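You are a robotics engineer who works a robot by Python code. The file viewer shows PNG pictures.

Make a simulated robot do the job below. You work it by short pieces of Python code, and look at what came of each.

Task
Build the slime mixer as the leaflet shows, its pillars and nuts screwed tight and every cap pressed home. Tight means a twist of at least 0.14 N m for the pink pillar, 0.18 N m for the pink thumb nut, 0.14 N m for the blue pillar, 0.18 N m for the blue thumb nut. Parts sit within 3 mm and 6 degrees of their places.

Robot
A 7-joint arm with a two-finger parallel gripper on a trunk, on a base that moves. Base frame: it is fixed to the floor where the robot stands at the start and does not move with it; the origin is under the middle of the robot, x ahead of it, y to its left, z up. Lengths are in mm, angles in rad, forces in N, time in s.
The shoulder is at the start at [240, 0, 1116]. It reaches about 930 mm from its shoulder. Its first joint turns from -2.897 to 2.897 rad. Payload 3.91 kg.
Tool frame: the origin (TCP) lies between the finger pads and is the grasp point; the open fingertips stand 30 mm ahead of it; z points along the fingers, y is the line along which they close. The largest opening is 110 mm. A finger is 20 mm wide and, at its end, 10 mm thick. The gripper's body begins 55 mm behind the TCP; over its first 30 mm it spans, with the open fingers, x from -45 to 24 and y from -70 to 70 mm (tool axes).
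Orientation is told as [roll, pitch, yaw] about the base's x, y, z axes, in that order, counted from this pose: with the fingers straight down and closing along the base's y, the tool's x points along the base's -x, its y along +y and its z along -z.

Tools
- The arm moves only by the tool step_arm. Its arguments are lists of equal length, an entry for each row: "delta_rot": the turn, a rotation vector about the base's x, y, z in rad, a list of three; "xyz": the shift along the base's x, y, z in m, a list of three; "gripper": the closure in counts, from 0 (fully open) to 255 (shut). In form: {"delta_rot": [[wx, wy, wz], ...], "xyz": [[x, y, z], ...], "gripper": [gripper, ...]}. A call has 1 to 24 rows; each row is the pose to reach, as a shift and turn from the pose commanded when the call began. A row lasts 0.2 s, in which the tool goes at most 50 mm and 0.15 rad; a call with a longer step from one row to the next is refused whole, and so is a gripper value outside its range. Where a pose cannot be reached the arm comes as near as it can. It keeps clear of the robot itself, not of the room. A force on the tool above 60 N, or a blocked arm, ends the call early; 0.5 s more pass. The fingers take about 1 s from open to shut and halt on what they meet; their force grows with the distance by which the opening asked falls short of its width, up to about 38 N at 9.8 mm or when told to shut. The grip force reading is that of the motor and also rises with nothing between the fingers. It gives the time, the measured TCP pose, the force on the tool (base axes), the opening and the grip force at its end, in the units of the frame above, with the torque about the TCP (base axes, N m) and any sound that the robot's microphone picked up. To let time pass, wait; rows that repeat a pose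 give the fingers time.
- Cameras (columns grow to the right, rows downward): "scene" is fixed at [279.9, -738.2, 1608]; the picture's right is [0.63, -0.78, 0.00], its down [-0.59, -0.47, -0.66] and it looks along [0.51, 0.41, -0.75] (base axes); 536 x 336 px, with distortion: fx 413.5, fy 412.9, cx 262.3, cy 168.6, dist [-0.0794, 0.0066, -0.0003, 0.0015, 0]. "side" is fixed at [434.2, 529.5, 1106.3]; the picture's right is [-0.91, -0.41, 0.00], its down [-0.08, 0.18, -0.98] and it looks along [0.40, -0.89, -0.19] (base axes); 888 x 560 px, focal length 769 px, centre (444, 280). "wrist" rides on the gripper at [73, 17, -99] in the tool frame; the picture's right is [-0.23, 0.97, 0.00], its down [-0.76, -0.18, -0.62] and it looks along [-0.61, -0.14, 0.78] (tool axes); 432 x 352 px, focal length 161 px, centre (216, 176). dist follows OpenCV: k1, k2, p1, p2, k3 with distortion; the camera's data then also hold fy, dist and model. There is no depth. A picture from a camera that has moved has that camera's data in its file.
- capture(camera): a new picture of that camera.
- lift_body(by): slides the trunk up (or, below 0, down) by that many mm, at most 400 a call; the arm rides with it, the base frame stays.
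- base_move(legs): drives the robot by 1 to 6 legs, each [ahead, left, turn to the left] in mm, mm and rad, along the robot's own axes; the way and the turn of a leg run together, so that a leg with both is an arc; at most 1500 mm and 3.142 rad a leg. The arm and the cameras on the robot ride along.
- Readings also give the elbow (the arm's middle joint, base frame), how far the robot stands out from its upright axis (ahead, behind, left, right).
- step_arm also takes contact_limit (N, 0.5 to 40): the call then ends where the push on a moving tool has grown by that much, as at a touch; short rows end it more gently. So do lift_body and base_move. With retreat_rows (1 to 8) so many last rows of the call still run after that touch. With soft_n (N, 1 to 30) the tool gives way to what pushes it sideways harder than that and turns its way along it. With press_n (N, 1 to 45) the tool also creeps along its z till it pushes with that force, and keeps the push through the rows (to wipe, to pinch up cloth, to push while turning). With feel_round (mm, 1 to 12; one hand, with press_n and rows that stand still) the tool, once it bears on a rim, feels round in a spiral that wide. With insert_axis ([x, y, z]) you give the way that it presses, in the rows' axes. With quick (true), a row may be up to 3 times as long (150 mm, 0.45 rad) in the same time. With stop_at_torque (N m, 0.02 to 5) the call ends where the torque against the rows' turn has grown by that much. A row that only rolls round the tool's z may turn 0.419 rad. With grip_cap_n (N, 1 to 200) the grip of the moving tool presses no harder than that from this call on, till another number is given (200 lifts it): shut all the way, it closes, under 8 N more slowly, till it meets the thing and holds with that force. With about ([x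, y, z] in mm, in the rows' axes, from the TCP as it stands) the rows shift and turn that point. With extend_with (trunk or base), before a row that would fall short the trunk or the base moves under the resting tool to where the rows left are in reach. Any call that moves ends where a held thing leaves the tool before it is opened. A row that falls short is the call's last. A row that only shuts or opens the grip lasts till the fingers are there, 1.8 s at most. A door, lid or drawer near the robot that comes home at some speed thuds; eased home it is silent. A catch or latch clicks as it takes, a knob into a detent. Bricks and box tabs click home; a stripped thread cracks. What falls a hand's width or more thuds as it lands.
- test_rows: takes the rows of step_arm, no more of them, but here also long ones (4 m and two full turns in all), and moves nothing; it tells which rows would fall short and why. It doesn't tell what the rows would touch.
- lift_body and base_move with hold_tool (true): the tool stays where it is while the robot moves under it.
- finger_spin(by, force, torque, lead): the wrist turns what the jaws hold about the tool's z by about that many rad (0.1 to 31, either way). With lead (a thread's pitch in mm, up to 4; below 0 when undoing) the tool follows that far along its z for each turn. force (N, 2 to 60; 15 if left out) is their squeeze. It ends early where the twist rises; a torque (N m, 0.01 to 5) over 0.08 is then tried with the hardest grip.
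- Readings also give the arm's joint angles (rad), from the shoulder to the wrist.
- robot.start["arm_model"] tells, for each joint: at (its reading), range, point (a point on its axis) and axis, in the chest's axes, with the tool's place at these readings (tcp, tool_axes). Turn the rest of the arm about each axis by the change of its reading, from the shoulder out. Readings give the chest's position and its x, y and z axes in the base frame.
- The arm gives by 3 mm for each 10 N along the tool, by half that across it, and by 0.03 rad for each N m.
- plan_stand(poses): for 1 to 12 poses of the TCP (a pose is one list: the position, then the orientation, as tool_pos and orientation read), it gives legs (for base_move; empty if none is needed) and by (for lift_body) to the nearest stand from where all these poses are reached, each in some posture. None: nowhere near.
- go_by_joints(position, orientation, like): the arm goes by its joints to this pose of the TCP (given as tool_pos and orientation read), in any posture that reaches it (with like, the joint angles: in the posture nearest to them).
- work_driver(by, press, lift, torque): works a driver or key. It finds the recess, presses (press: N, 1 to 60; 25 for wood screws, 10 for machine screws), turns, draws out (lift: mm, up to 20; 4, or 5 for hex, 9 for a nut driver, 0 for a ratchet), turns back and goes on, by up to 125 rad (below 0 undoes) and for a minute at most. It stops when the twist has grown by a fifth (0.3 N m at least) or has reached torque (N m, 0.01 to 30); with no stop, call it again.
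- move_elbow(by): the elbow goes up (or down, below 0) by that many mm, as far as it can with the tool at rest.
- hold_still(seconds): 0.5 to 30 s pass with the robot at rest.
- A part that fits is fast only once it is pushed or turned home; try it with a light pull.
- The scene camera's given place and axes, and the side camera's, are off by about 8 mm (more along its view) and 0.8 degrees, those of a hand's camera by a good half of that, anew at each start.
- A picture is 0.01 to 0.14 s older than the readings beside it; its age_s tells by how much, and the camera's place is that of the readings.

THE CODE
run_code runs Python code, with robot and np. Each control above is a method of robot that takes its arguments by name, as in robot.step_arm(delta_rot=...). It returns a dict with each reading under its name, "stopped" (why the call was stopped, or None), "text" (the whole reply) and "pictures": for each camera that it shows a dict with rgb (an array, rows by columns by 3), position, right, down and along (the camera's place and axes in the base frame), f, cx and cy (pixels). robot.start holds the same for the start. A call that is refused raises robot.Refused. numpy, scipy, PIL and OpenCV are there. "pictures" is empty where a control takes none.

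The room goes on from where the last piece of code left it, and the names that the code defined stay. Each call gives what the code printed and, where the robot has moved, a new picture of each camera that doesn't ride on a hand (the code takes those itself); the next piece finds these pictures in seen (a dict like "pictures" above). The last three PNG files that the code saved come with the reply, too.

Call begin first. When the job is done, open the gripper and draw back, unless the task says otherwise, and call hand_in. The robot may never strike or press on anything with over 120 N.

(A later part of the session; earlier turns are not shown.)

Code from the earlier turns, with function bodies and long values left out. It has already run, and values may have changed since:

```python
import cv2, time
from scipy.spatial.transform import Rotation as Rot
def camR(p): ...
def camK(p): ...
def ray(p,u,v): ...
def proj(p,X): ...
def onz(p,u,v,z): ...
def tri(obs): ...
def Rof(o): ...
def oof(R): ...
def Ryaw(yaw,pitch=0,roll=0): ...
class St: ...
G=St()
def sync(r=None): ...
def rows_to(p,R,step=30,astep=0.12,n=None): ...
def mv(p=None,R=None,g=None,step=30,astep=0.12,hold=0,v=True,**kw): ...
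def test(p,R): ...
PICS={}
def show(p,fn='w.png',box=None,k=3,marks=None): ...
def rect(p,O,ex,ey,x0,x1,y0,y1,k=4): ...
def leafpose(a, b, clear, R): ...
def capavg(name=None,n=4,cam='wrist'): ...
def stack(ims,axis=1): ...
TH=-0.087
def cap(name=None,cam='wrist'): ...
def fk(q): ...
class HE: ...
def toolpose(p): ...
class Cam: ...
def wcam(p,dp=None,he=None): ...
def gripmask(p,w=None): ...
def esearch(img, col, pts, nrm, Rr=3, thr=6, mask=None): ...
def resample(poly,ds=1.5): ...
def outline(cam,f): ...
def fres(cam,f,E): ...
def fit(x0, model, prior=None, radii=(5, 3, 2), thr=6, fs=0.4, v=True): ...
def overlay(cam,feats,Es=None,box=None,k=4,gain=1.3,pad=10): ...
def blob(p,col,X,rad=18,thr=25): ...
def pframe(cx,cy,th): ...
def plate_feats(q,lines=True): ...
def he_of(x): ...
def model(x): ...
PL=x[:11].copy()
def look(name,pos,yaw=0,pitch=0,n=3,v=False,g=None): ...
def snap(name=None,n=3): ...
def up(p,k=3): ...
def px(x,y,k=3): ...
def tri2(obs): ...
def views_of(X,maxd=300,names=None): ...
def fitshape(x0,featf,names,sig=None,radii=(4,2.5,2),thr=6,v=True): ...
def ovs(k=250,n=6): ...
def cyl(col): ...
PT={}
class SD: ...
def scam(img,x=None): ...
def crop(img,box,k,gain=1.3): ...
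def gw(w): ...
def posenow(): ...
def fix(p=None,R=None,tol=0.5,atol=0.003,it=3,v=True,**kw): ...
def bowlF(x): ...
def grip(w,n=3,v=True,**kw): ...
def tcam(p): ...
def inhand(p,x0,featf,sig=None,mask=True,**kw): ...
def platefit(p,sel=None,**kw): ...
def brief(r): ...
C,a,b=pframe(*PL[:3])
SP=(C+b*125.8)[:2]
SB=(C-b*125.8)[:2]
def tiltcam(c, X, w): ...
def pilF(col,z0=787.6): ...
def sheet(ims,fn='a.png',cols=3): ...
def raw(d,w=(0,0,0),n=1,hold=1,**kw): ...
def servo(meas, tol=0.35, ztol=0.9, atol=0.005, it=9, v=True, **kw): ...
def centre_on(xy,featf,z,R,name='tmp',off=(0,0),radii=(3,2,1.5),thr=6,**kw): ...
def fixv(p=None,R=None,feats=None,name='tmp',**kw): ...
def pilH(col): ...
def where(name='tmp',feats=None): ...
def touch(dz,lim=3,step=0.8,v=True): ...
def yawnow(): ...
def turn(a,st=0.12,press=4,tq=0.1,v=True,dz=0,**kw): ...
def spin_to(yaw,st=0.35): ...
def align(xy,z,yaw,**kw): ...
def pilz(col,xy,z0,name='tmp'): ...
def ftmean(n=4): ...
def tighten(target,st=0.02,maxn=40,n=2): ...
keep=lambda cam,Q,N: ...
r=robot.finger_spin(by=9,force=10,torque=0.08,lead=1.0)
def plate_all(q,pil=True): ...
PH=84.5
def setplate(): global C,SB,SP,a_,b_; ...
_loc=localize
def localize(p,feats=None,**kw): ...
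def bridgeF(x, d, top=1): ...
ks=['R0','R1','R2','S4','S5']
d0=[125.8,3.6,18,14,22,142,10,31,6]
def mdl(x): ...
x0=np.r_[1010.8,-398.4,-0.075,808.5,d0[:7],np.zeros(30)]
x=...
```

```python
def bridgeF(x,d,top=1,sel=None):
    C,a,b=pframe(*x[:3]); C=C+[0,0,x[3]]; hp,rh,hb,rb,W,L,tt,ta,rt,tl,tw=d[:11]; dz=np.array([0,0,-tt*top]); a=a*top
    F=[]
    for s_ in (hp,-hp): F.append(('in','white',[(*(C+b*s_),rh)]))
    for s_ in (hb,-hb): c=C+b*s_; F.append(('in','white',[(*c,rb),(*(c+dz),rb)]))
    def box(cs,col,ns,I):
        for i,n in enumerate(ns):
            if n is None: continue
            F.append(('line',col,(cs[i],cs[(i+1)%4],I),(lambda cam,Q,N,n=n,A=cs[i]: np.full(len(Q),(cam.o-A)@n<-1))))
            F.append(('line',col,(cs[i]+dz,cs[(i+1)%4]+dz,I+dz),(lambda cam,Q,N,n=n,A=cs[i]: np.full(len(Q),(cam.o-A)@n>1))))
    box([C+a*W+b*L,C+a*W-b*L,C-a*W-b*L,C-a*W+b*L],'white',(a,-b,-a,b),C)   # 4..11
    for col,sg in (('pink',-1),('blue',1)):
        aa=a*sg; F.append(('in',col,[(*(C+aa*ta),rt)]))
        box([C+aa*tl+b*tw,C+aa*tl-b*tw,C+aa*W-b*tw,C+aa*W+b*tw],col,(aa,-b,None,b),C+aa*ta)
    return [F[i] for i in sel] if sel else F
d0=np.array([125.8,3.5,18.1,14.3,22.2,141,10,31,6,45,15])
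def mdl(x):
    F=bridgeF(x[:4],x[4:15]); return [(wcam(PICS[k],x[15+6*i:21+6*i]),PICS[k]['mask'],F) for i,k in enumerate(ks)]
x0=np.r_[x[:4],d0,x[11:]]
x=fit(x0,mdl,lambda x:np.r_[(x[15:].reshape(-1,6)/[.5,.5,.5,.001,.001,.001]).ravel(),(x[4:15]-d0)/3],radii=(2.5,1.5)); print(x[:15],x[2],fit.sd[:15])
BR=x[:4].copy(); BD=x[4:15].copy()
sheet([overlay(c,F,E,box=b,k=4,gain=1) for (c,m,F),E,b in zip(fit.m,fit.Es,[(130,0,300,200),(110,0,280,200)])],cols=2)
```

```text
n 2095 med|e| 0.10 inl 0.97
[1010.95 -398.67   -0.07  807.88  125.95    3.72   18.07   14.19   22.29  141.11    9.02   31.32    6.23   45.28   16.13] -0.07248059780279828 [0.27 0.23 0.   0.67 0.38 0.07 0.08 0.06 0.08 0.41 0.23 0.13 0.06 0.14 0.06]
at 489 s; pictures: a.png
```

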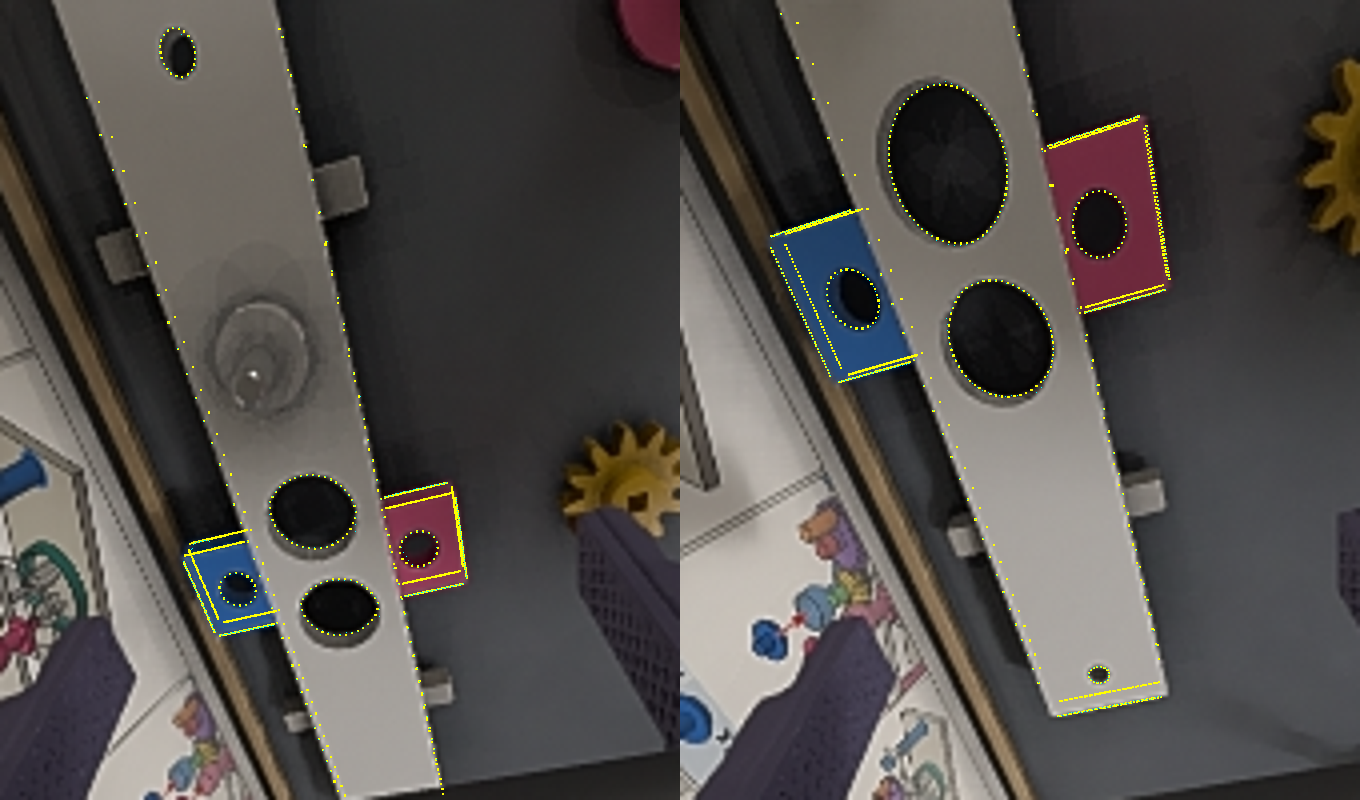

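```python
Cb,ab,bb=pframe(*BR[:3]); gp=Cb-bb*29.5; Rg=Ryaw(BR[2]+np.pi/2)
mv([gp[0],gp[1],890],Rg,g=gw(56),hold=4,v=False)
def bridge_here(name):
    p=snap(name,2); x0=BR.copy(); c=wcam(p)
    return fit(x0,lambda x:[(c,p['mask'],bridgeF(x,BD))],lambda x:(x-x0)/[3,3,.02,.7],radii=(3,1.5))
x=bridge_here('R3'); print(x,x[2],x-BR)
assert np.abs(x-BR)[:2].max()<3
mv([gp[0],gp[1],845],step=15,hold=1,v=False)
fixv(feats=bridgeF(BR,BD),tol=0.6)
r=mv([gp[0],gp[1],826],step=3,hold=1,contact_limit=3)
fixv(feats=bridgeF(BR,BD),tol=0.5,name='R4',atol=0.004)
sheet([up(PICS['R4'],2.5),crop(capavg(None,2,'side')['rgb'],(280,260,440,380),5)],'a.png')
```

```text
n 313 med|e| 0.10 inl 0.99
[1010.21 -398.42   -0.07  808.28] -0.07071782585392385 [-0.73  0.25  0.    0.4 ]
   servo 9 e [-0.61  0.1  -0.42] w [-1.8  -5.88  0.78]
p=[1009.1, -426.5, 825.9] o=[0.005, -0.002, 1.498] F=[0.2, -0.6, -0.7] T=[0.01, -0.03, 0.01] w=56.4 gf=0.2 j7=0.806  err [ 0.29  1.59 -0.1 ]
   servo 9 e [ 0.13 -0.87  0.22] w [4.51 0.08 1.54]
at 504 s; pictures: scene, side, a.png
```

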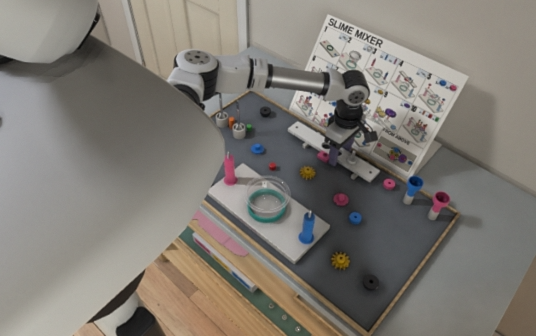

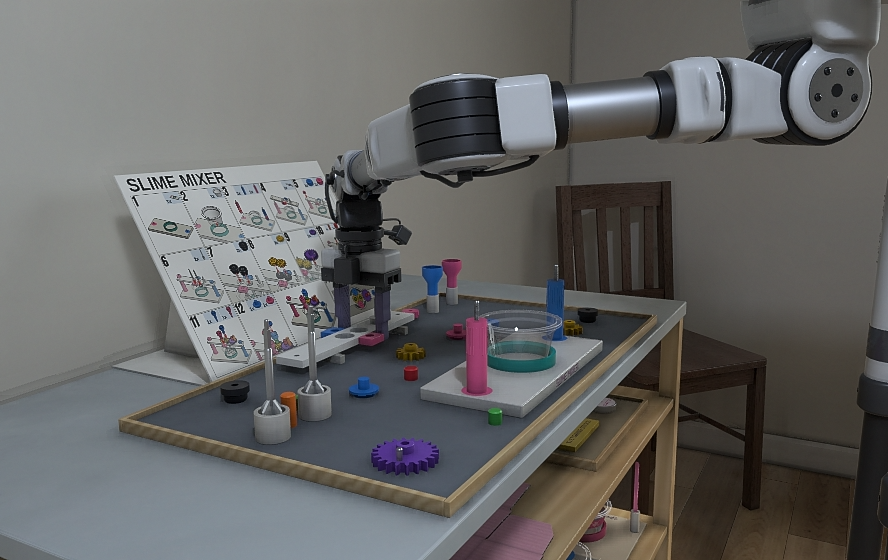

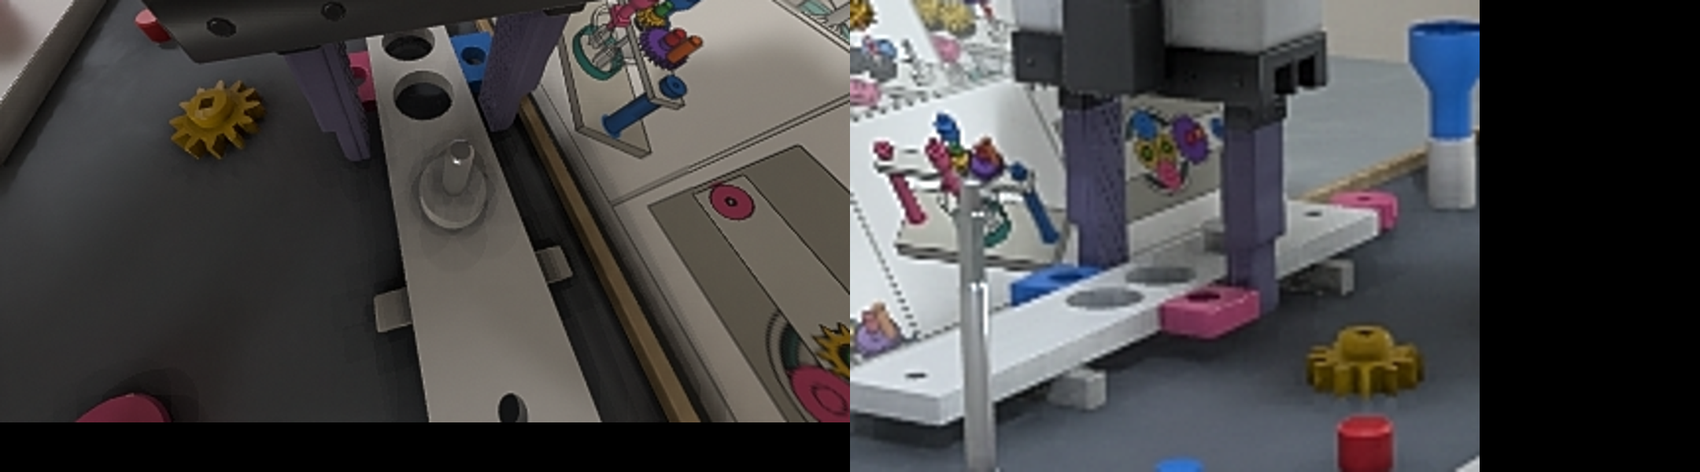

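```python
r=grip(0,n=6,grip_cap_n=200)
assert 41<r['grip_width']<46
P4,R4=PICS['R4']['pose']
mv(G.p+[0,0,20],step=5,hold=2)
def held_pose(p,P0,R0_,feats,sig=(2,2,1,.02,.02,.02),radii=(3,1.5),v=True):
    # pose of the tool in the frame in which the part's model is given
    q=dict(p); q['pose']=(P0,R0_)
    d=fit(np.zeros(6),lambda x:[(wcam(q,x),p['mask'],feats)],lambda x:x/np.array(sig),radii=radii,v=v)
    if v: print('  held',d*[1,1,1,1e3,1e3,1e3],fit.sd*[1,1,1,1e3,1e3,1e3])
    return P0+d[:3],Rot.from_rotvec(d[3:]).as_matrix()@R0_
p=snap('R5'); Ph,Rh=held_pose(p,P4,R4,bridgeF(BR,BD))
sheet(ovs(700)+[crop(capavg(None,2,'side')['rgb'],(260,260,440,380),5)],'a.png')
```

```text
p=[1007.8, -427.6, 825.7] o=[0.001, 0.002, 1.498] F=[-0.3, 0.0, -0.4] T=[-0.1, 0.01, -0.01] w=43.7 gf=37.8 j7=0.803 | mean force: [-0.07, -0.07, 0.02]
p=[1007.6, -426.7, 846.8] o=[0.001, 0.002, 1.498] F=[-0.5, -0.4, -2.3] T=[-0.02, 0.02, 0.02] w=43.7 gf=37.7 j7=0.798 | mean force: [-0.06, 0.37, -1.57]  err [-1.21  1.39  0.8 ]
n 135 med|e| 0.11 inl 1.00
  held [ 0.25 -0.09  0.16  2.07  5.17 -1.23] [0.16 0.18 0.18 4.42 6.99 1.37]
at 508 s; pictures: scene, side, a.png
```

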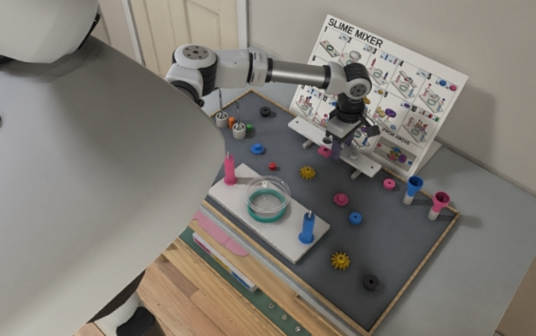

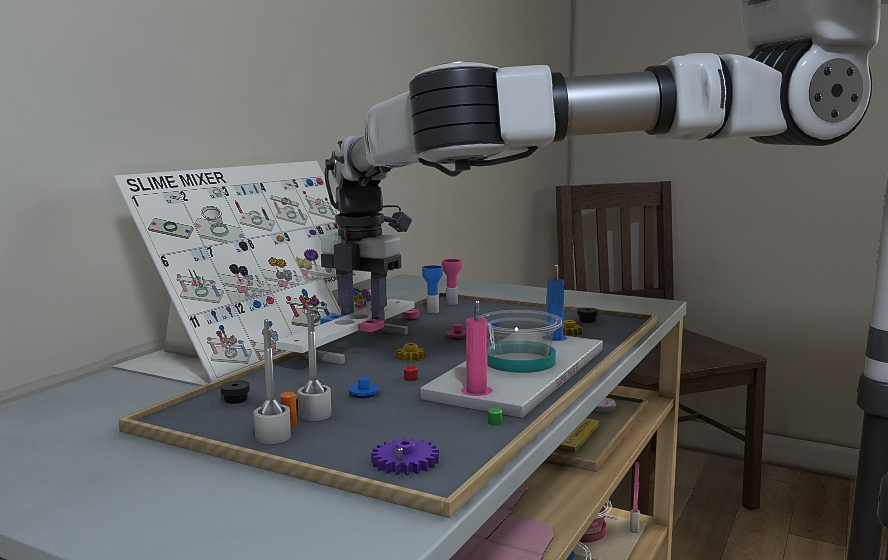

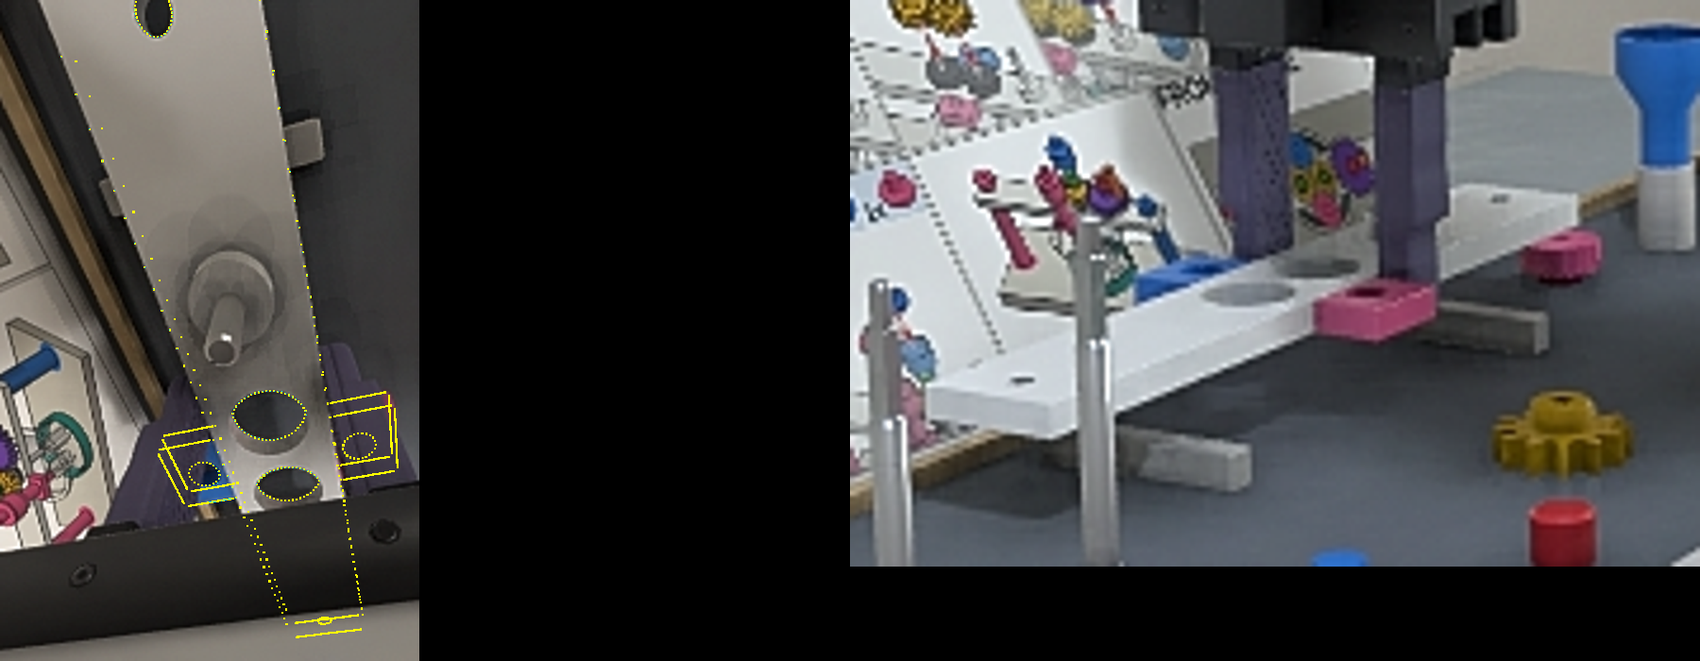

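```python
Ph,Rh=held_pose(p,P4,R4,bridgeF(BR,BD),sig=(2,2,1,.003,.003,.01))
def bridge_target(ztop):
    Rz=Rot.from_rotvec([0,0,PL[2]-BR[2]]).as_matrix()
    return C+[0,0,ztop]+Rz@(Ph-(Cb+[0,0,BR[3]])),Rz@Rh
mv([G.p[0]-10,G.p[1],965],step=15,v=False)
Pt,Rt_=bridge_target(945); mv(Pt,Rt_,step=20,v=False)
Pt,Rt_=bridge_target(924); mv(Pt,Rt_,step=8,hold=1)
p=snap('R6')
FP=plate_all(PL)+[plate_feats(PL)[2]]
def bmask(p):
    q=dict(p); q['pose']=(Ph,Rh); c=wcam(q); m=p['mask'].copy()
    for (W,L0,L1) in ((24,-143,60),(47,-18,18)):
        X=np.array([Cb+ab*sa*W+bb*L+[0,0,z] for sa in(-1,1) for L in (L0,L1) for z in (BR[3],BR[3]-11)])
        cv2.fillConvexPoly(m,cv2.convexHull(np.round(c.proj(X)).astype(np.int32)),1)
    return cv2.dilate(m,np.ones((3,3),np.uint8))
p['mask']=bmask(p); P,Rt=localize(p,FP); print(Pt-P,Rot.from_matrix(Rt_@Rt.T).as_rotvec()*1000,fit.sd*[1,1,1,1e3,1e3,1e3])
sheet([overlay(wcam(p),FP,fit.Es[0],box=(80,0,370,215),k=3.5),crop(capavg(None,2,'side')['rgb'],(440,230,610,400),5)],'a.png')
```

```text
n 136 med|e| 0.12 inl 1.00
  held [ 0.17 -0.03  0.11  0.28  0.68 -1.54] [0.1  0.13 0.17 2.46 2.75 1.26]
p=[744.4, -404.9, 944.2] o=[0.001, 0.002, 1.498] F=[-0.4, 0.0, -1.3] T=[-0.07, 0.02, -0.02] w=43.7 gf=38.1 j7=0.332  err [-0.91  2.12  2.19]
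n 42 med|e| 0.12 inl 0.95
  loc [ 0.81  0.05 -0.12  0.04 -0.51  0.12]
[-0.06 -2.35 -1.86] [-3.65  2.06 -4.44] [0.2  0.45 0.48 0.99 0.96 0.95]
at 513 s; pictures: scene, side, a.png
```

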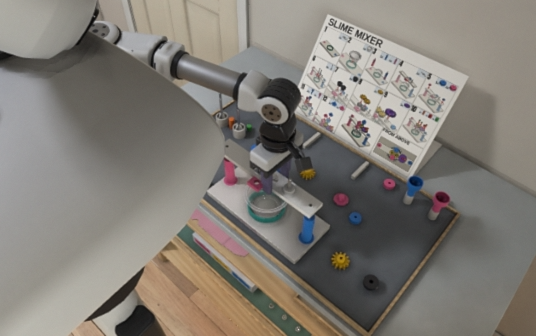

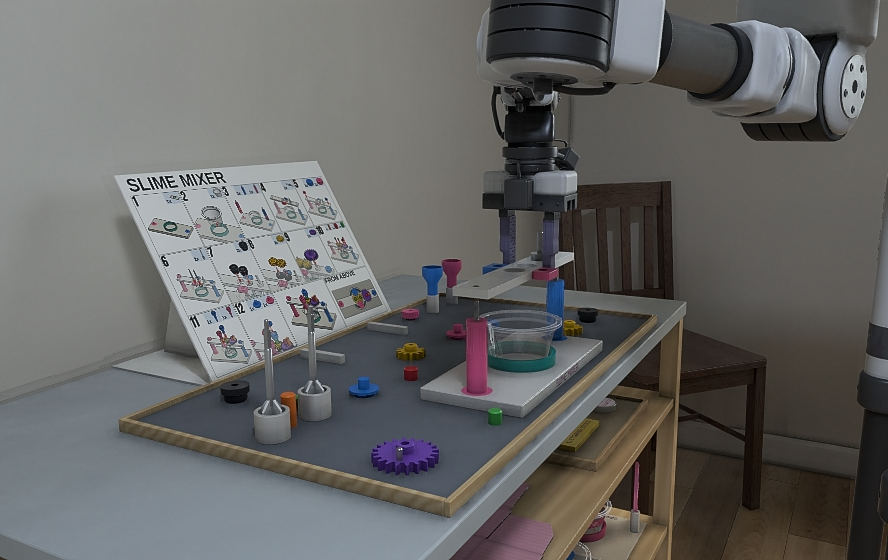

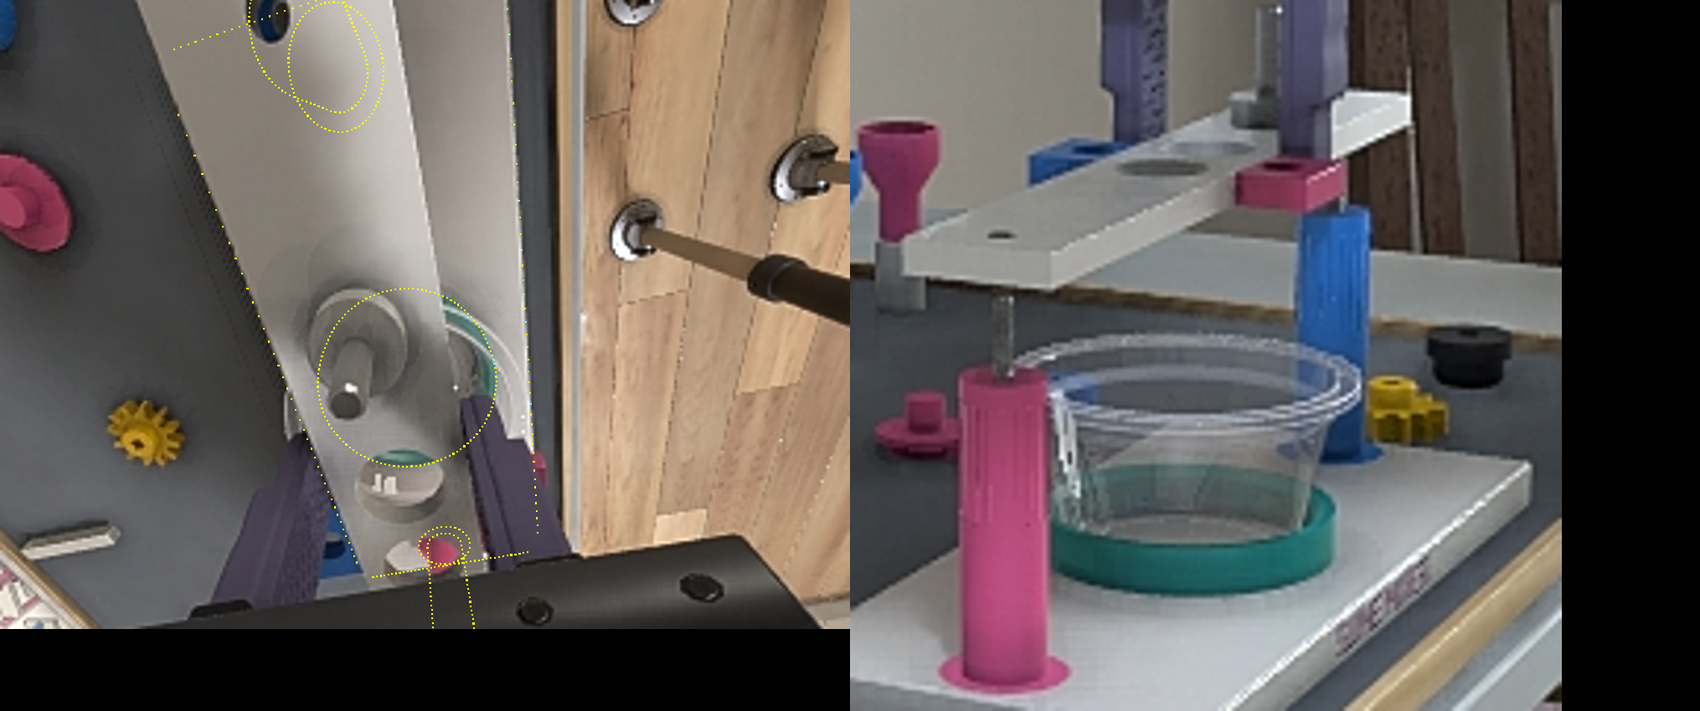

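```python
def lidF(col): return lambda x:[('out',col,[(x[0],x[1],x[2],x[4]),(x[0],x[1],x[3],x[4])])]
for k in ('Q0','Q1','Q2','Q3'): localize(PICS[k],v=False)
names=views_of(np.array([889.3,-504.9,795]),260)[:8]; print(names)
x=fitshape([889.3,-504.9,792,795,18.5],lidF('pink'),names); print(x,fit.sd); PT['plid']=x; ims=ovs(200,4)
names=views_of(np.array([893.2,-230.1,795]),260)[:8]; print(names)
x=fitshape([893.2,-230.1,792,795,18.5],lidF('blue'),names); print(x,fit.sd); PT['blid']=x; ims+=ovs(200,4)
FP=plate_all(PL)+[plate_feats(PL)[2]]+lidF('pink')(PT['plid'])
BM=bmask(PICS['R6']|{'mask':gripmask(PICS['R6'])})
def bridge_servo(ztop,name='R7',**kw):
    Pt,Rt_=bridge_target(ztop)
    def meas():
        im=snap(name,2); im['mask']=BM; P,Rt=localize(im,FP,v=False); return Pt-P,Rot.from_matrix(Rt_@Rt.T).as_rotvec()
    e,w=servo(meas,**kw); G.p,G.R=Pt,Rt_
bridge_servo(921.5,tol=0.35,atol=0.0035,it=12)
print(fit.sd)
p=PICS['R7']; c=wcam(p); sd=capavg(None,3,'side')
ims2=[overlay(c,[('out','white',[(*SB,908,2.5)])],k=14,pad=14),overlay(scam(sd['rgb']),[('out','white',[(*SP,921.5,3.7)]),('out','white',[(*SP,908,2.7)])],k=12,pad=14)]
sheet(ims,'b.png',8); sheet(ims2,'a.png')
```

```text
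['S1', 'T3']
n 119 med|e| 0.20 inl 1.00
[ 887.73 -505.47  794.28  797.53   17.77] [0.33 0.14 0.43 0.52 0.18]
[]
Traceback (most recent call last):
  File "code20", line 14, in fitshape
    x=fit(x0,lambda x:[(c,m,featf(x)) for c,m in cams],lambda x:(x-x0)/sig,radii=radii,thr=thr,v=v)
  File "code14", line 111, in fit
    sol=least_squares(fun,x,x_scale='jac',max_nfev=25); x=sol.x
  File "code14", line 109, in fun
    e=raw(x); e=np.sign(e)*np.sqrt(np.log1p((e/sc)**2))*sc/0.6
  File "code14", line 106, in raw
    def raw(x): return np.concatenate([fres(cam,f,E) for (cam,mask,feats),row in zip(model(x),Es) for f,E in zip(feats,row)])
                       ~~~~~~~~~~~~~~^^^^^^^^^^^^^^^^^^^^^^^^^^^^^^^^^^^^^^^^^^^^^^^^^^^^^^^^^^^^^^^^^^^^^^^^^^^^^^^^^^^^^^^^
ValueError: need at least one array to concatenate
at 513 s; pictures: none, as the robot has not moved
```

```python
VIEWS=[k for k in PICS if 'mask' in PICS[k] and k not in ('tmp','R5','R6')]
names=views_of(np.array([889.3,-504.9,795]),340)[:12]; print(names)
x=fitshape([889.3,-504.9,793,796,18],lidF('pink'),names); print(x,fit.sd); PT['plid']=x; ims=ovs(200,8)
names=views_of(np.array([893.2,-230.1,795]),340)[:12]; print(names)
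x=fitshape([893.2,-230.1,793,796,18],lidF('blue'),names); print(x,fit.sd); PT['blid']=x; ims+=ovs(200,8)
FP=plate_all(PL)+[plate_feats(PL)[2]]+lidF('pink')(PT['plid'])
BM=bmask(PICS['R6']|{'mask':gripmask(PICS['R6'])})
def bridge_servo(ztop,name='R7',**kw):
    Pt,Rt_=bridge_target(ztop)
    def meas():
        im=snap(name,2); im['mask']=BM; P,Rt=localize(im,FP,v=False); return Pt-P,Rot.from_matrix(Rt_@Rt.T).as_rotvec()
    e,w=servo(meas,**kw); G.p,G.R=Pt,Rt_
bridge_servo(921.5,tol=0.35,atol=0.0035,it=12)
print(fit.sd)
p=PICS['R7']; c=wcam(p); sd=capavg(None,3,'side')
ims2=[overlay(c,[('out','white',[(*SB,908,2.5)])],k=14,pad=14),overlay(scam(sd['rgb']),[('out','white',[(*SP,921.5,3.7)]),('out','white',[(*SP,908,2.7)])],k=12,pad=14)]
sheet(ims,'b.png',8); sheet(ims2,'a.png')
```

```text
['P4', 'S1', 'T3', 'C8', 'C9', 'B13', 'B12', 'B1', 'C2', 'T4', 'S2', 'T7']
n 730 med|e| 0.27 inl 0.86
[ 888.92 -505.32  793.06  795.7    18.05] [0.09 0.05 0.15 0.15 0.07]
['P2', 'P3', 'R2', 'P1', 'S8b', 'S5b', 'T1', 'S7', 'S6', 'T7', 'V1', 'C5']
n 694 med|e| 0.34 inl 0.86
[ 893.33 -231.51  793.33  795.27   18.04] [0.07 0.07 0.2  0.2  0.07]
   servo 12 e [ 0.42 -0.21  0.12] w [-1.52 -6.09  3.71]
[0.19 0.23 0.25 0.   0.   0.  ]
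at 520 s; pictures: scene, side, b.png, a.png
```

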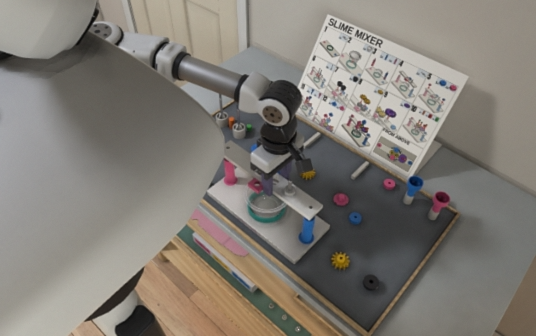

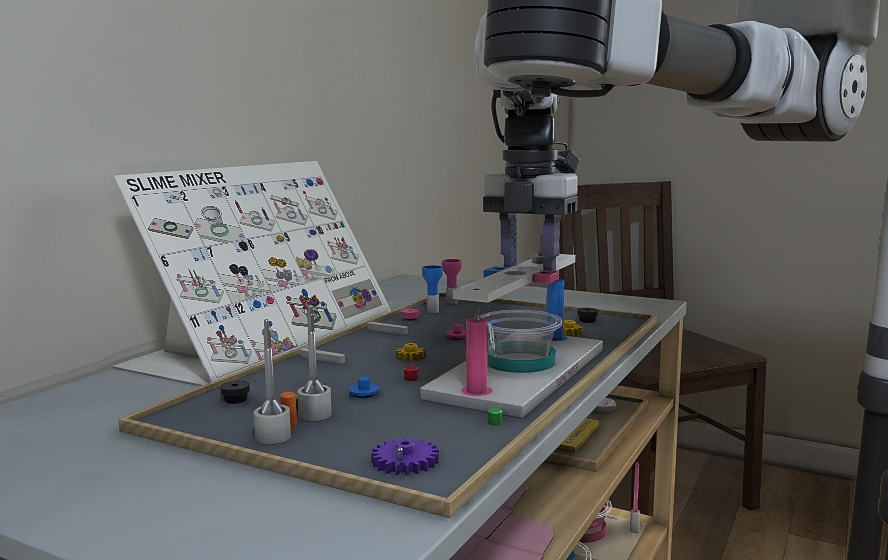

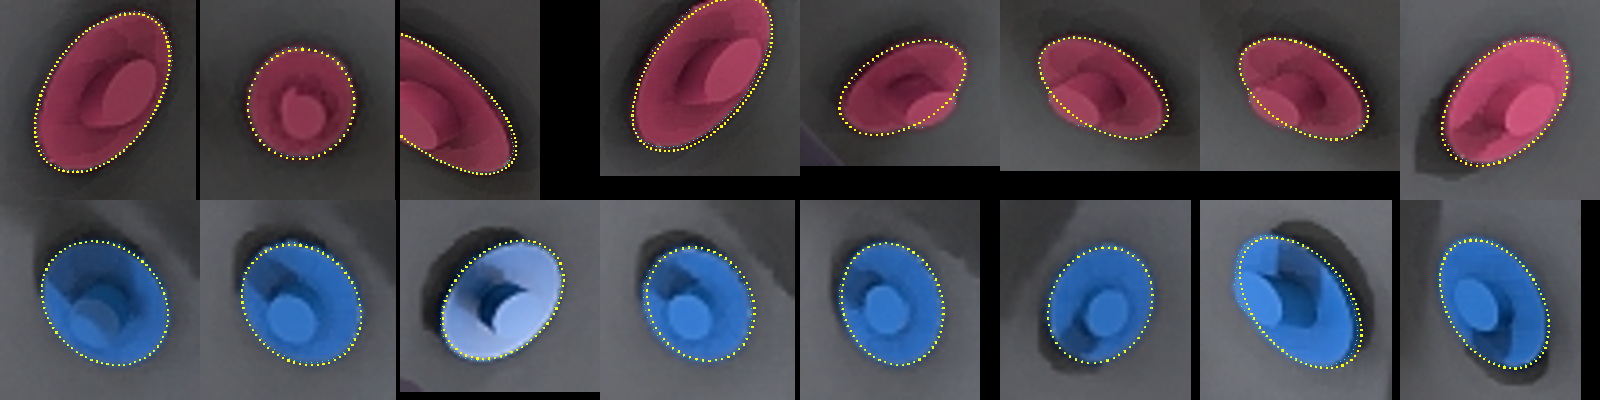

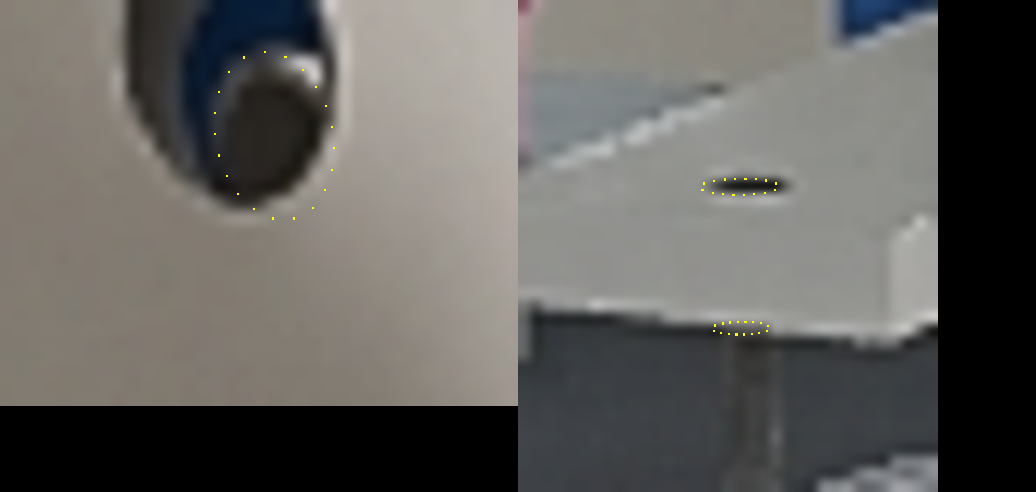

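```python
raw([0.2,0,0],[0,0,0.003]); 
def bridge_where(name='tmp'):
    im=snap(name,2); im['mask']=BM; P,Rt=localize(im,FP,v=False); Rz=Rt@Rh.T
    out=[P+Rz@(Cb+bb*s_+[0,0,BR[3]]-Ph) for s_ in (125.8,-125.8)]
    print('  pink end',out[0]-[*SP,897.2],' blue end',out[1]-[*SB,897.2])
bridge_where()
r=touch(27,lim=3,step=1.2); bridge_where()
```

```text
pink end [ 0.07 -0.04 24.89]  blue end [-0.89  0.04 24.64]
p=[746.3, -406.4, 914.0] o=[0.004, 0.001, 1.495] F=[1.0, -0.2, -0.1] T=[0.26, -0.04, 0.05] w=43.7 gf=37.5 j7=0.323 | stopped in row 23: the force on the tool changed by as much as was asked
  pink end [ 0.65  0.33 -0.58]  blue end [ 1.12  0.3  -1.3 ]
at 526 s; pictures: scene, side
```

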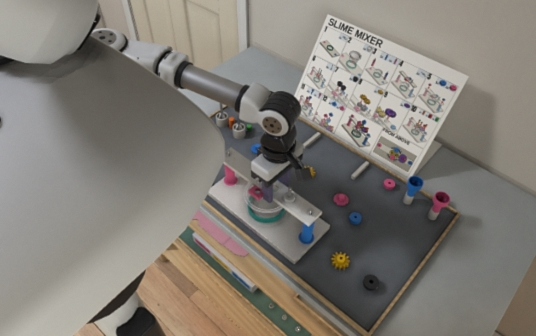

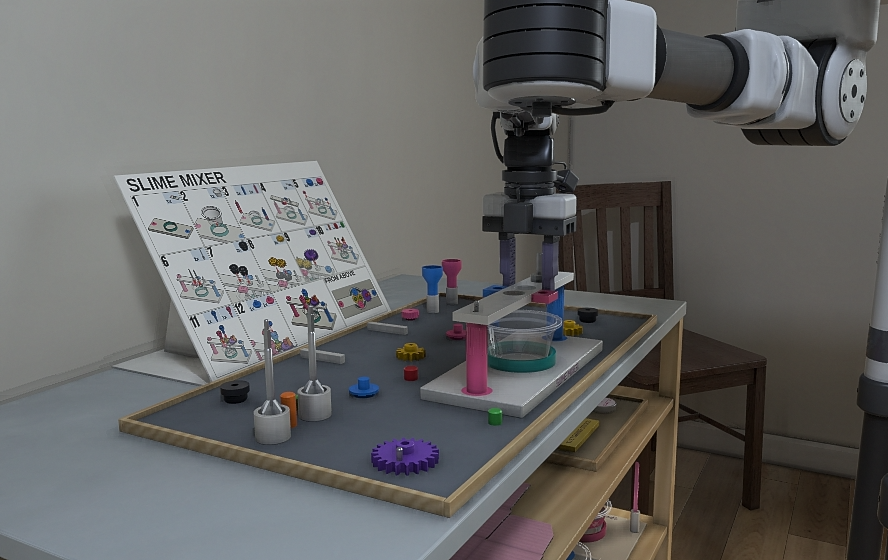

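```python
grip(62)
mv(G.p+[0,0,70],step=12,v=False)
ks=[]
for i,(dx,dy,yaw) in enumerate([(0,0,3.14),(0,40,1.57),(0,-40,4.5),(30,0,0)]):
    look('U%d'%i,[PL[0]+dx,PL[1]+dy,1000],yaw,g=0); ks.append('U%d'%i)
BR0=BR.copy()
def mdl(x):
    F=plate_all(x[:4])+bridgeF(x[4:8],BD); return [(wcam(PICS[k],x[8+6*i:14+6*i]),PICS[k]['mask'],F) for i,k in enumerate(ks)]
x=fit(np.r_[PL[:4],PL[:3],897,np.zeros(24)],mdl,lambda x:(x[8:].reshape(-1,6)/[.5,.5,.5,.001,.001,.001]).ravel(),radii=(3,1.5)); print(x[:8],x[2],x[6],x[:4]-PL[:4]); print(x[8:].reshape(-1,6)*[1,1,1,1e3,1e3,1e3])
sheet([overlay(c,F,E,box=(0,0,432,215),k=2,gain=1) for (c,m,F),E in zip(fit.m,fit.Es)],cols=2)
crop(capavg(None,2,'side')['rgb'],(430,250,610,410),6).save('b.png')
```

```text
p=[746.3, -406.4, 914.0] o=[0.004, 0.001, 1.495] F=[0.1, 0.1, 0.1] T=[-0.01, 0.02, 0.01] w=62.6 gf=0.0 j7=0.323 | mean force: [0.15, -0.05, 0.27]
!! far from commanded [ 777.47 -378.45 1000.  ]
p=[756.8, -405.2, 998.9] o=[-0.004, 0.003, -1.273] F=[-0.5, -0.7, 0.7] T=[0.01, -0.01, 0.0] w=109.9 gf=0.2 j7=-3.011 | out of reach, approached as far as the arm can: row 6 (row 6: joint 2, 7 at its end (1 is at the shoulder); short by 3.0 mm and 0.122 rad)
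n 2227 med|e| 0.15 inl 0.96
[ 747.19 -379.05   -0.08  801.96  747.88 -378.87   -0.08  895.78] -0.0753842719476425 -0.07513302666820777 [-0.28 -0.6  -0.   -0.74]
[[-0.2  -0.12  0.03 -0.54  0.72  0.44]
 [-0.44  1.02  0.12 -0.02 -0.79 -0.38]
 [ 0.6  -0.31  0.05  0.21  0.66 -0.16]
 [ 0.05 -0.58 -0.2  -0.01 -0.47 -0.04]]
at 543 s; pictures: scene, side, a.png, b.png
```

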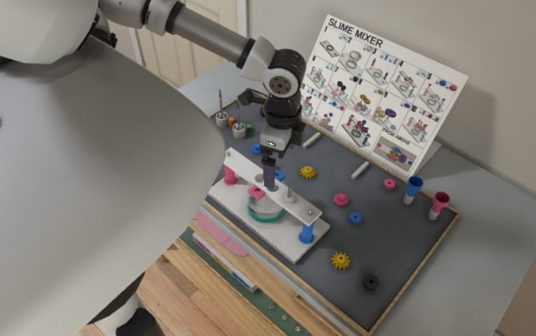

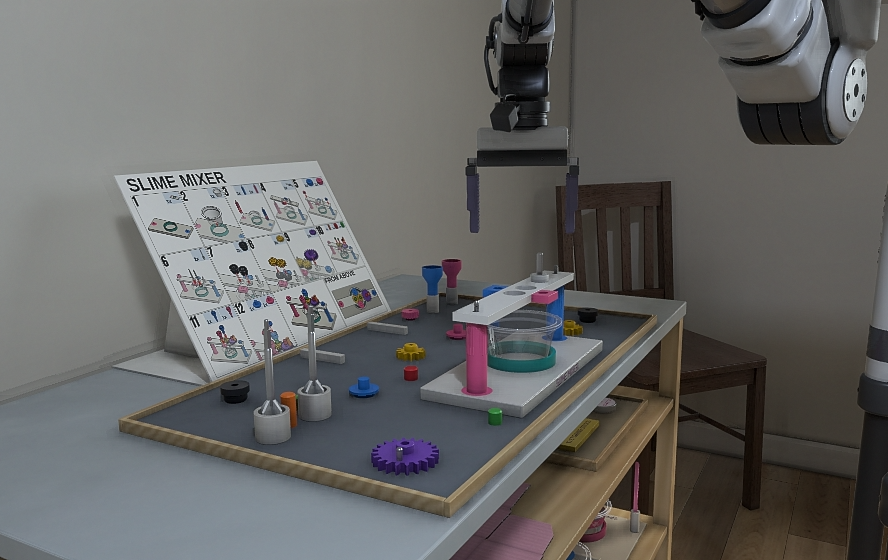

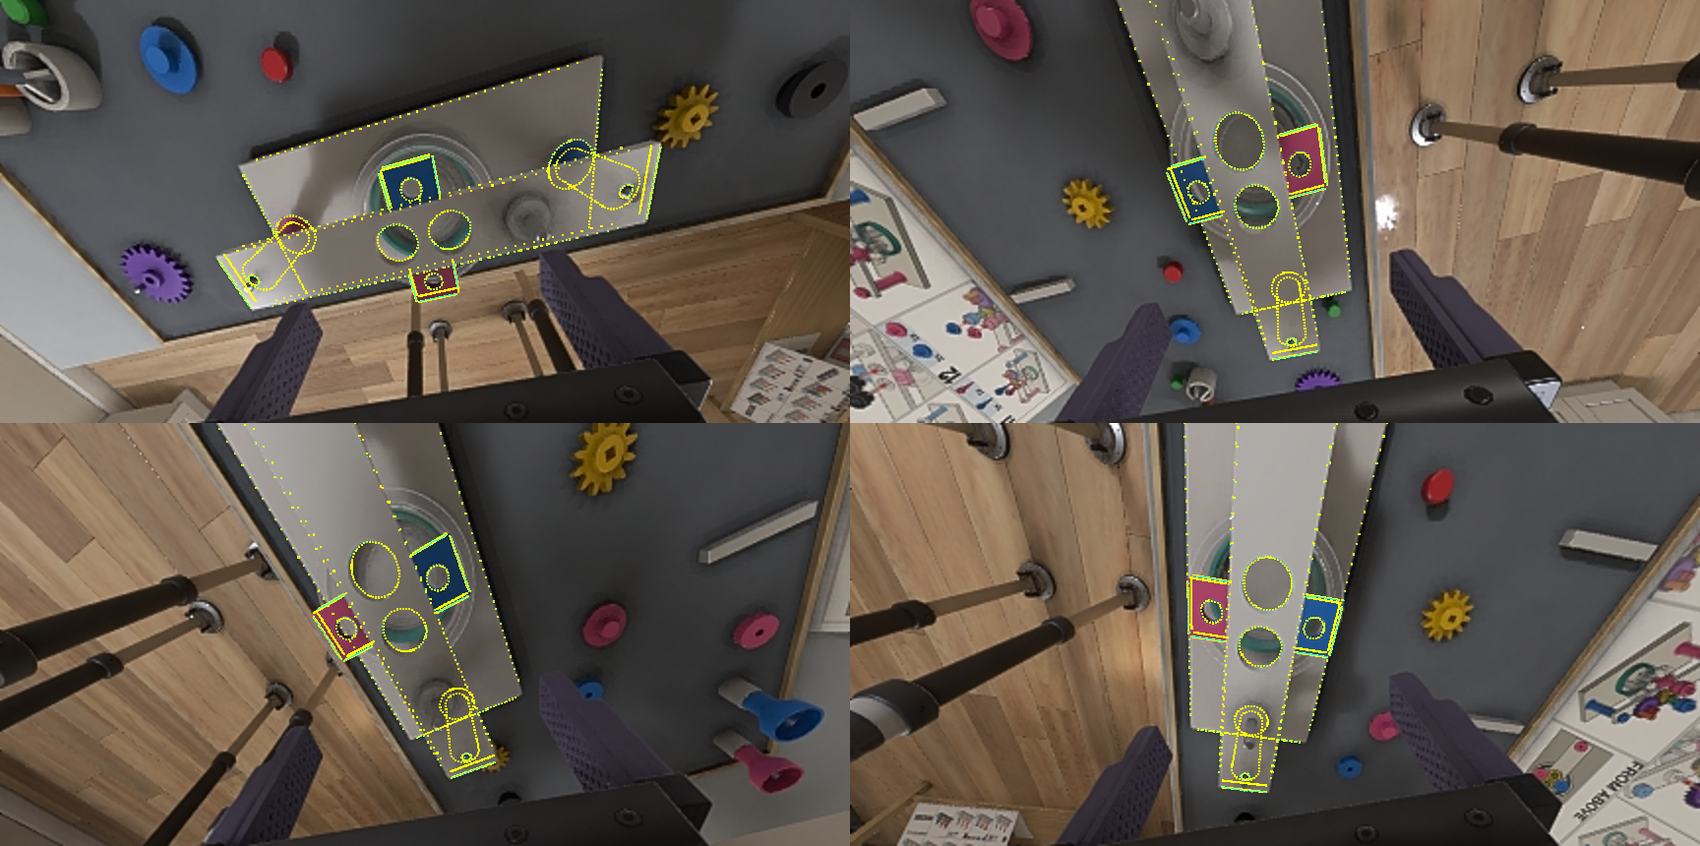

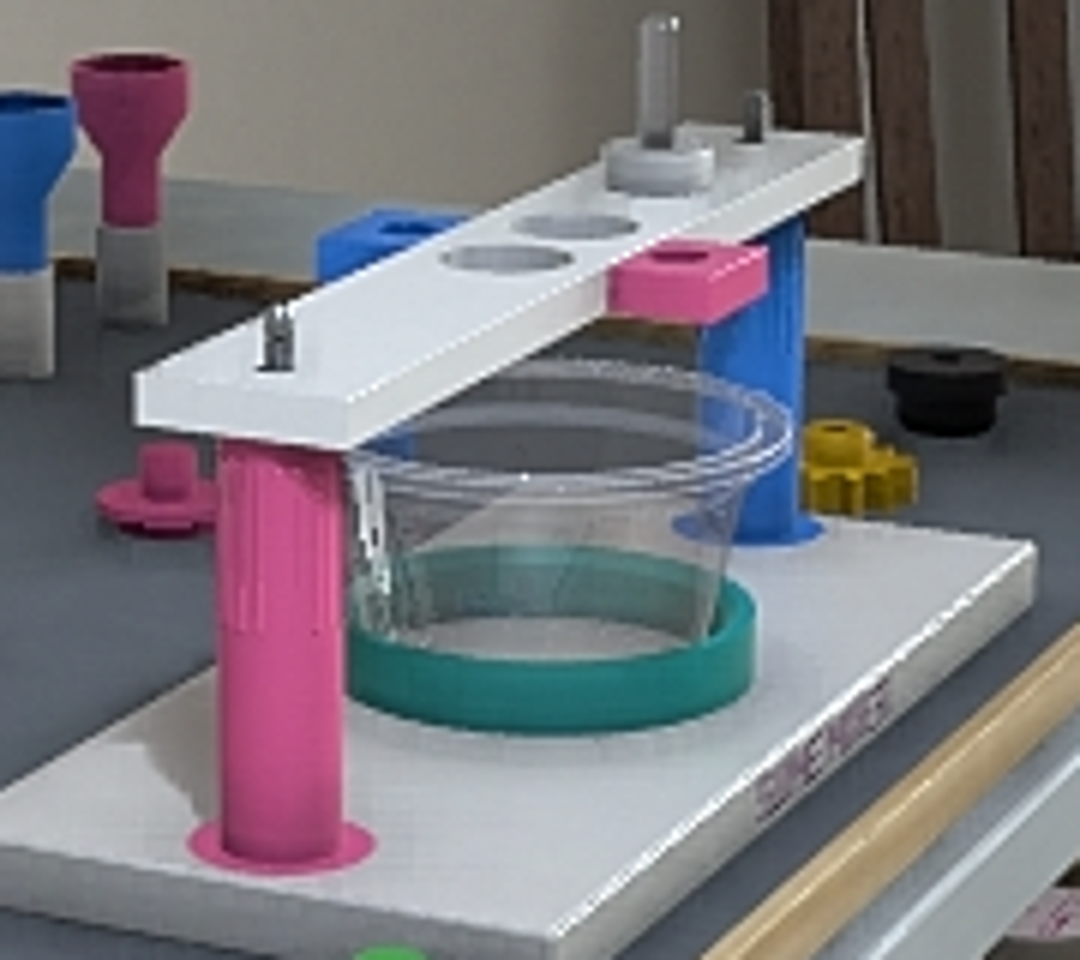

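```python
PL[:4]=x[:4]; PL[3]=802.4; BR=x[4:8].copy(); BR[3]=896.2; PH=84.0; setplate()
def asmF(): return plate_all(PL)+bridgeF(BR,BD)
def localize(p,feats=None,**kw): return _loc(p,feats or asmF(),**kw)
def go(pos,yaw,g=None,step=30,v=False,**kw):
    y0=yawnow(); p0=G.p.copy(); pos=np.array(pos,float); n=int(np.ceil(abs(yaw-y0)/2.4)) or 1
    for i in range(1,n+1):
        r=mv(p0+(pos-p0)*i/n,Ryaw(y0+(yaw-y0)*i/n),g=g,step=step,v=v,hold=1 if i==n else 0,**kw)
        if r['stopped'] or 'short' in r['text']: print('GO:',brief(r)); break
    return r
def nutF(col,z=792.6): return lambda x:[('out',col,[(x[0],x[1],z,14),(x[0],x[1],z+9.3,14)]),('in',col,[(x[0],x[1],z+9.3,3.0)])]
def hover(xy,featf,z,yaw,w,name='hov',radii=(4,2.5,1.5),thr=6):
    go([xy[0],xy[1],z],yaw,g=gw(w)); 
    if abs(G.last['grip_width']-w)>2: grip(w,n=2,v=False)
    p=snap(name,2); x=fitshape(xy,featf,[name],radii=radii,thr=thr); print('   hover fit',x,x-np.array(xy)); return x
sync(); go([800,-480,1000],1.5)
x=hover(PT['bnut'][:2],nutF('blue'),860,1.5,46)
sheet([up(PICS['hov'],2.5)]+ovs(500),'a.png')
```

```text
n 71 med|e| 0.18 inl 1.00
   hover fit [ 859.61 -563.25] [ 0.01 -0.19]
at 551 s; pictures: scene, side, a.png
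```

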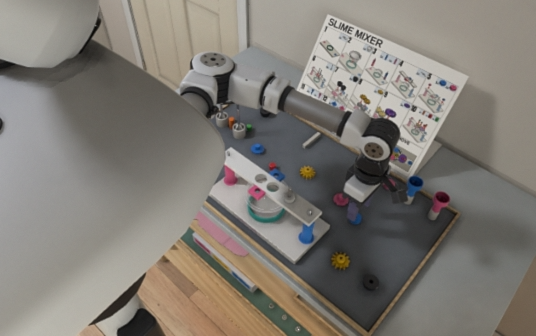

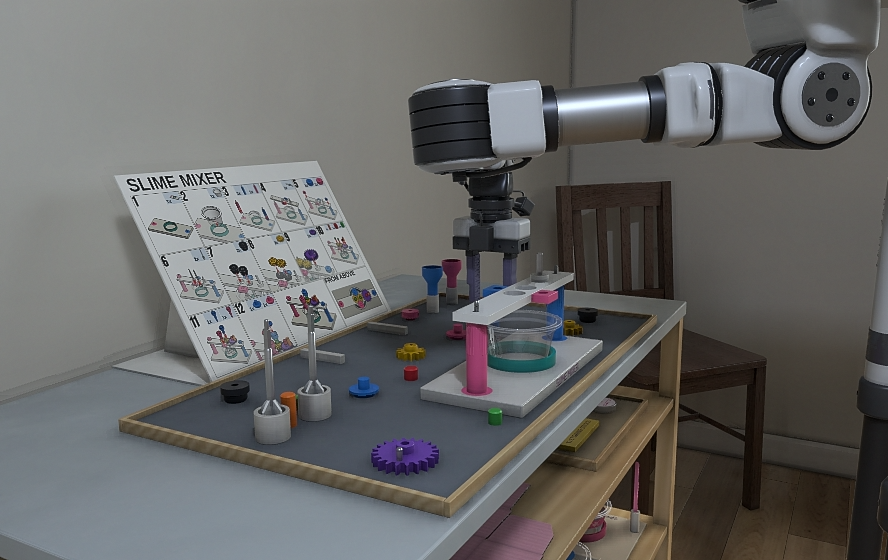

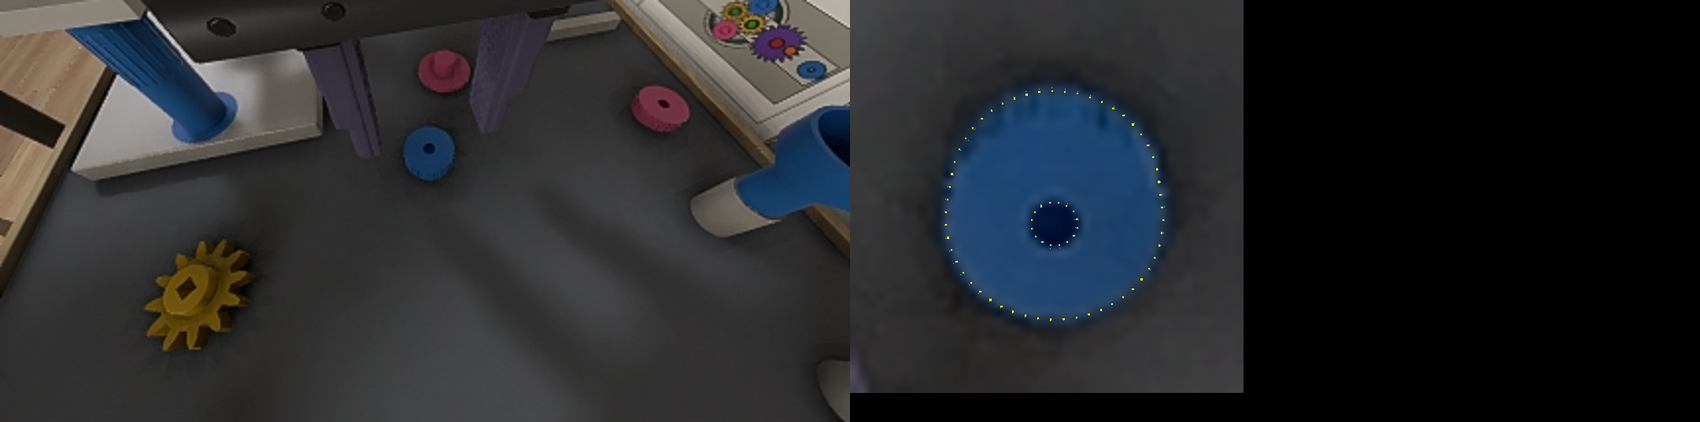

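```python
def pick(xy,featf,z,yaw,wexp,force=200,lift=20,thr=6,tol=0.35,**kw):
    R=Ryaw(yaw)
    r=mv([xy[0],xy[1],z+6],R,step=12,hold=1,contact_limit=4,v=False)
    if not r['stopped']: r=mv([xy[0],xy[1],z],R,step=3,hold=1,contact_limit=3,v=False)
    assert not r['stopped'],brief(r)
    xy=centre_on(xy,featf,z,R,'pk',thr=thr,tol=tol,ztol=0.8,**kw)
    Pz=PICS['pk']['pose'][0][2]
    if G.last['grip_width']>wexp+10: grip(wexp+5,v=False)
    r=grip(0,n=6,grip_cap_n=force)
    assert wexp-4<r['grip_width']<wexp+2
    mv(G.p+[0,0,lift],step=6,hold=1,v=False)
    return Pz
Pz=pick(x,nutF('blue'),821,1.5,28)
def nutH(col): return lambda x:[('out',col,[(x[0],x[1],x[2]+9.3,14),(x[0],x[1],x[2],14)]),('in',col,[(x[0],x[1],x[2],3.0)])]
p=snap('h'); h=inhand(p,[0,0,Pz-801.9],nutH('blue'),sig=[2,2,.4],radii=(2.5,1.5)); print(Pz,h,fit.sd)
sheet([up(p,2.5)]+ovs(500),'a.png')
```

```text
servo 9 e [ 0.78  0.01 -0.37] w [ 3.18 -1.87  3.21]
   part at [ 860.41 -562.84] edges 82
p=[858.8, -563.1, 821.6] o=[-0.003, -0.001, 1.498] F=[0.1, 0.2, -0.8] T=[0.0, -0.01, 0.0] w=26.1 gf=37.5 j7=0.244 | mean force: [0.15, -0.04, 0.07]
n 49 med|e| 0.19 inl 1.00
821.3654638827411 [ 0.04 -0.01 19.23] [0.24 0.17 0.36]
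at 562 s; pictures: scene, side, a.png
```

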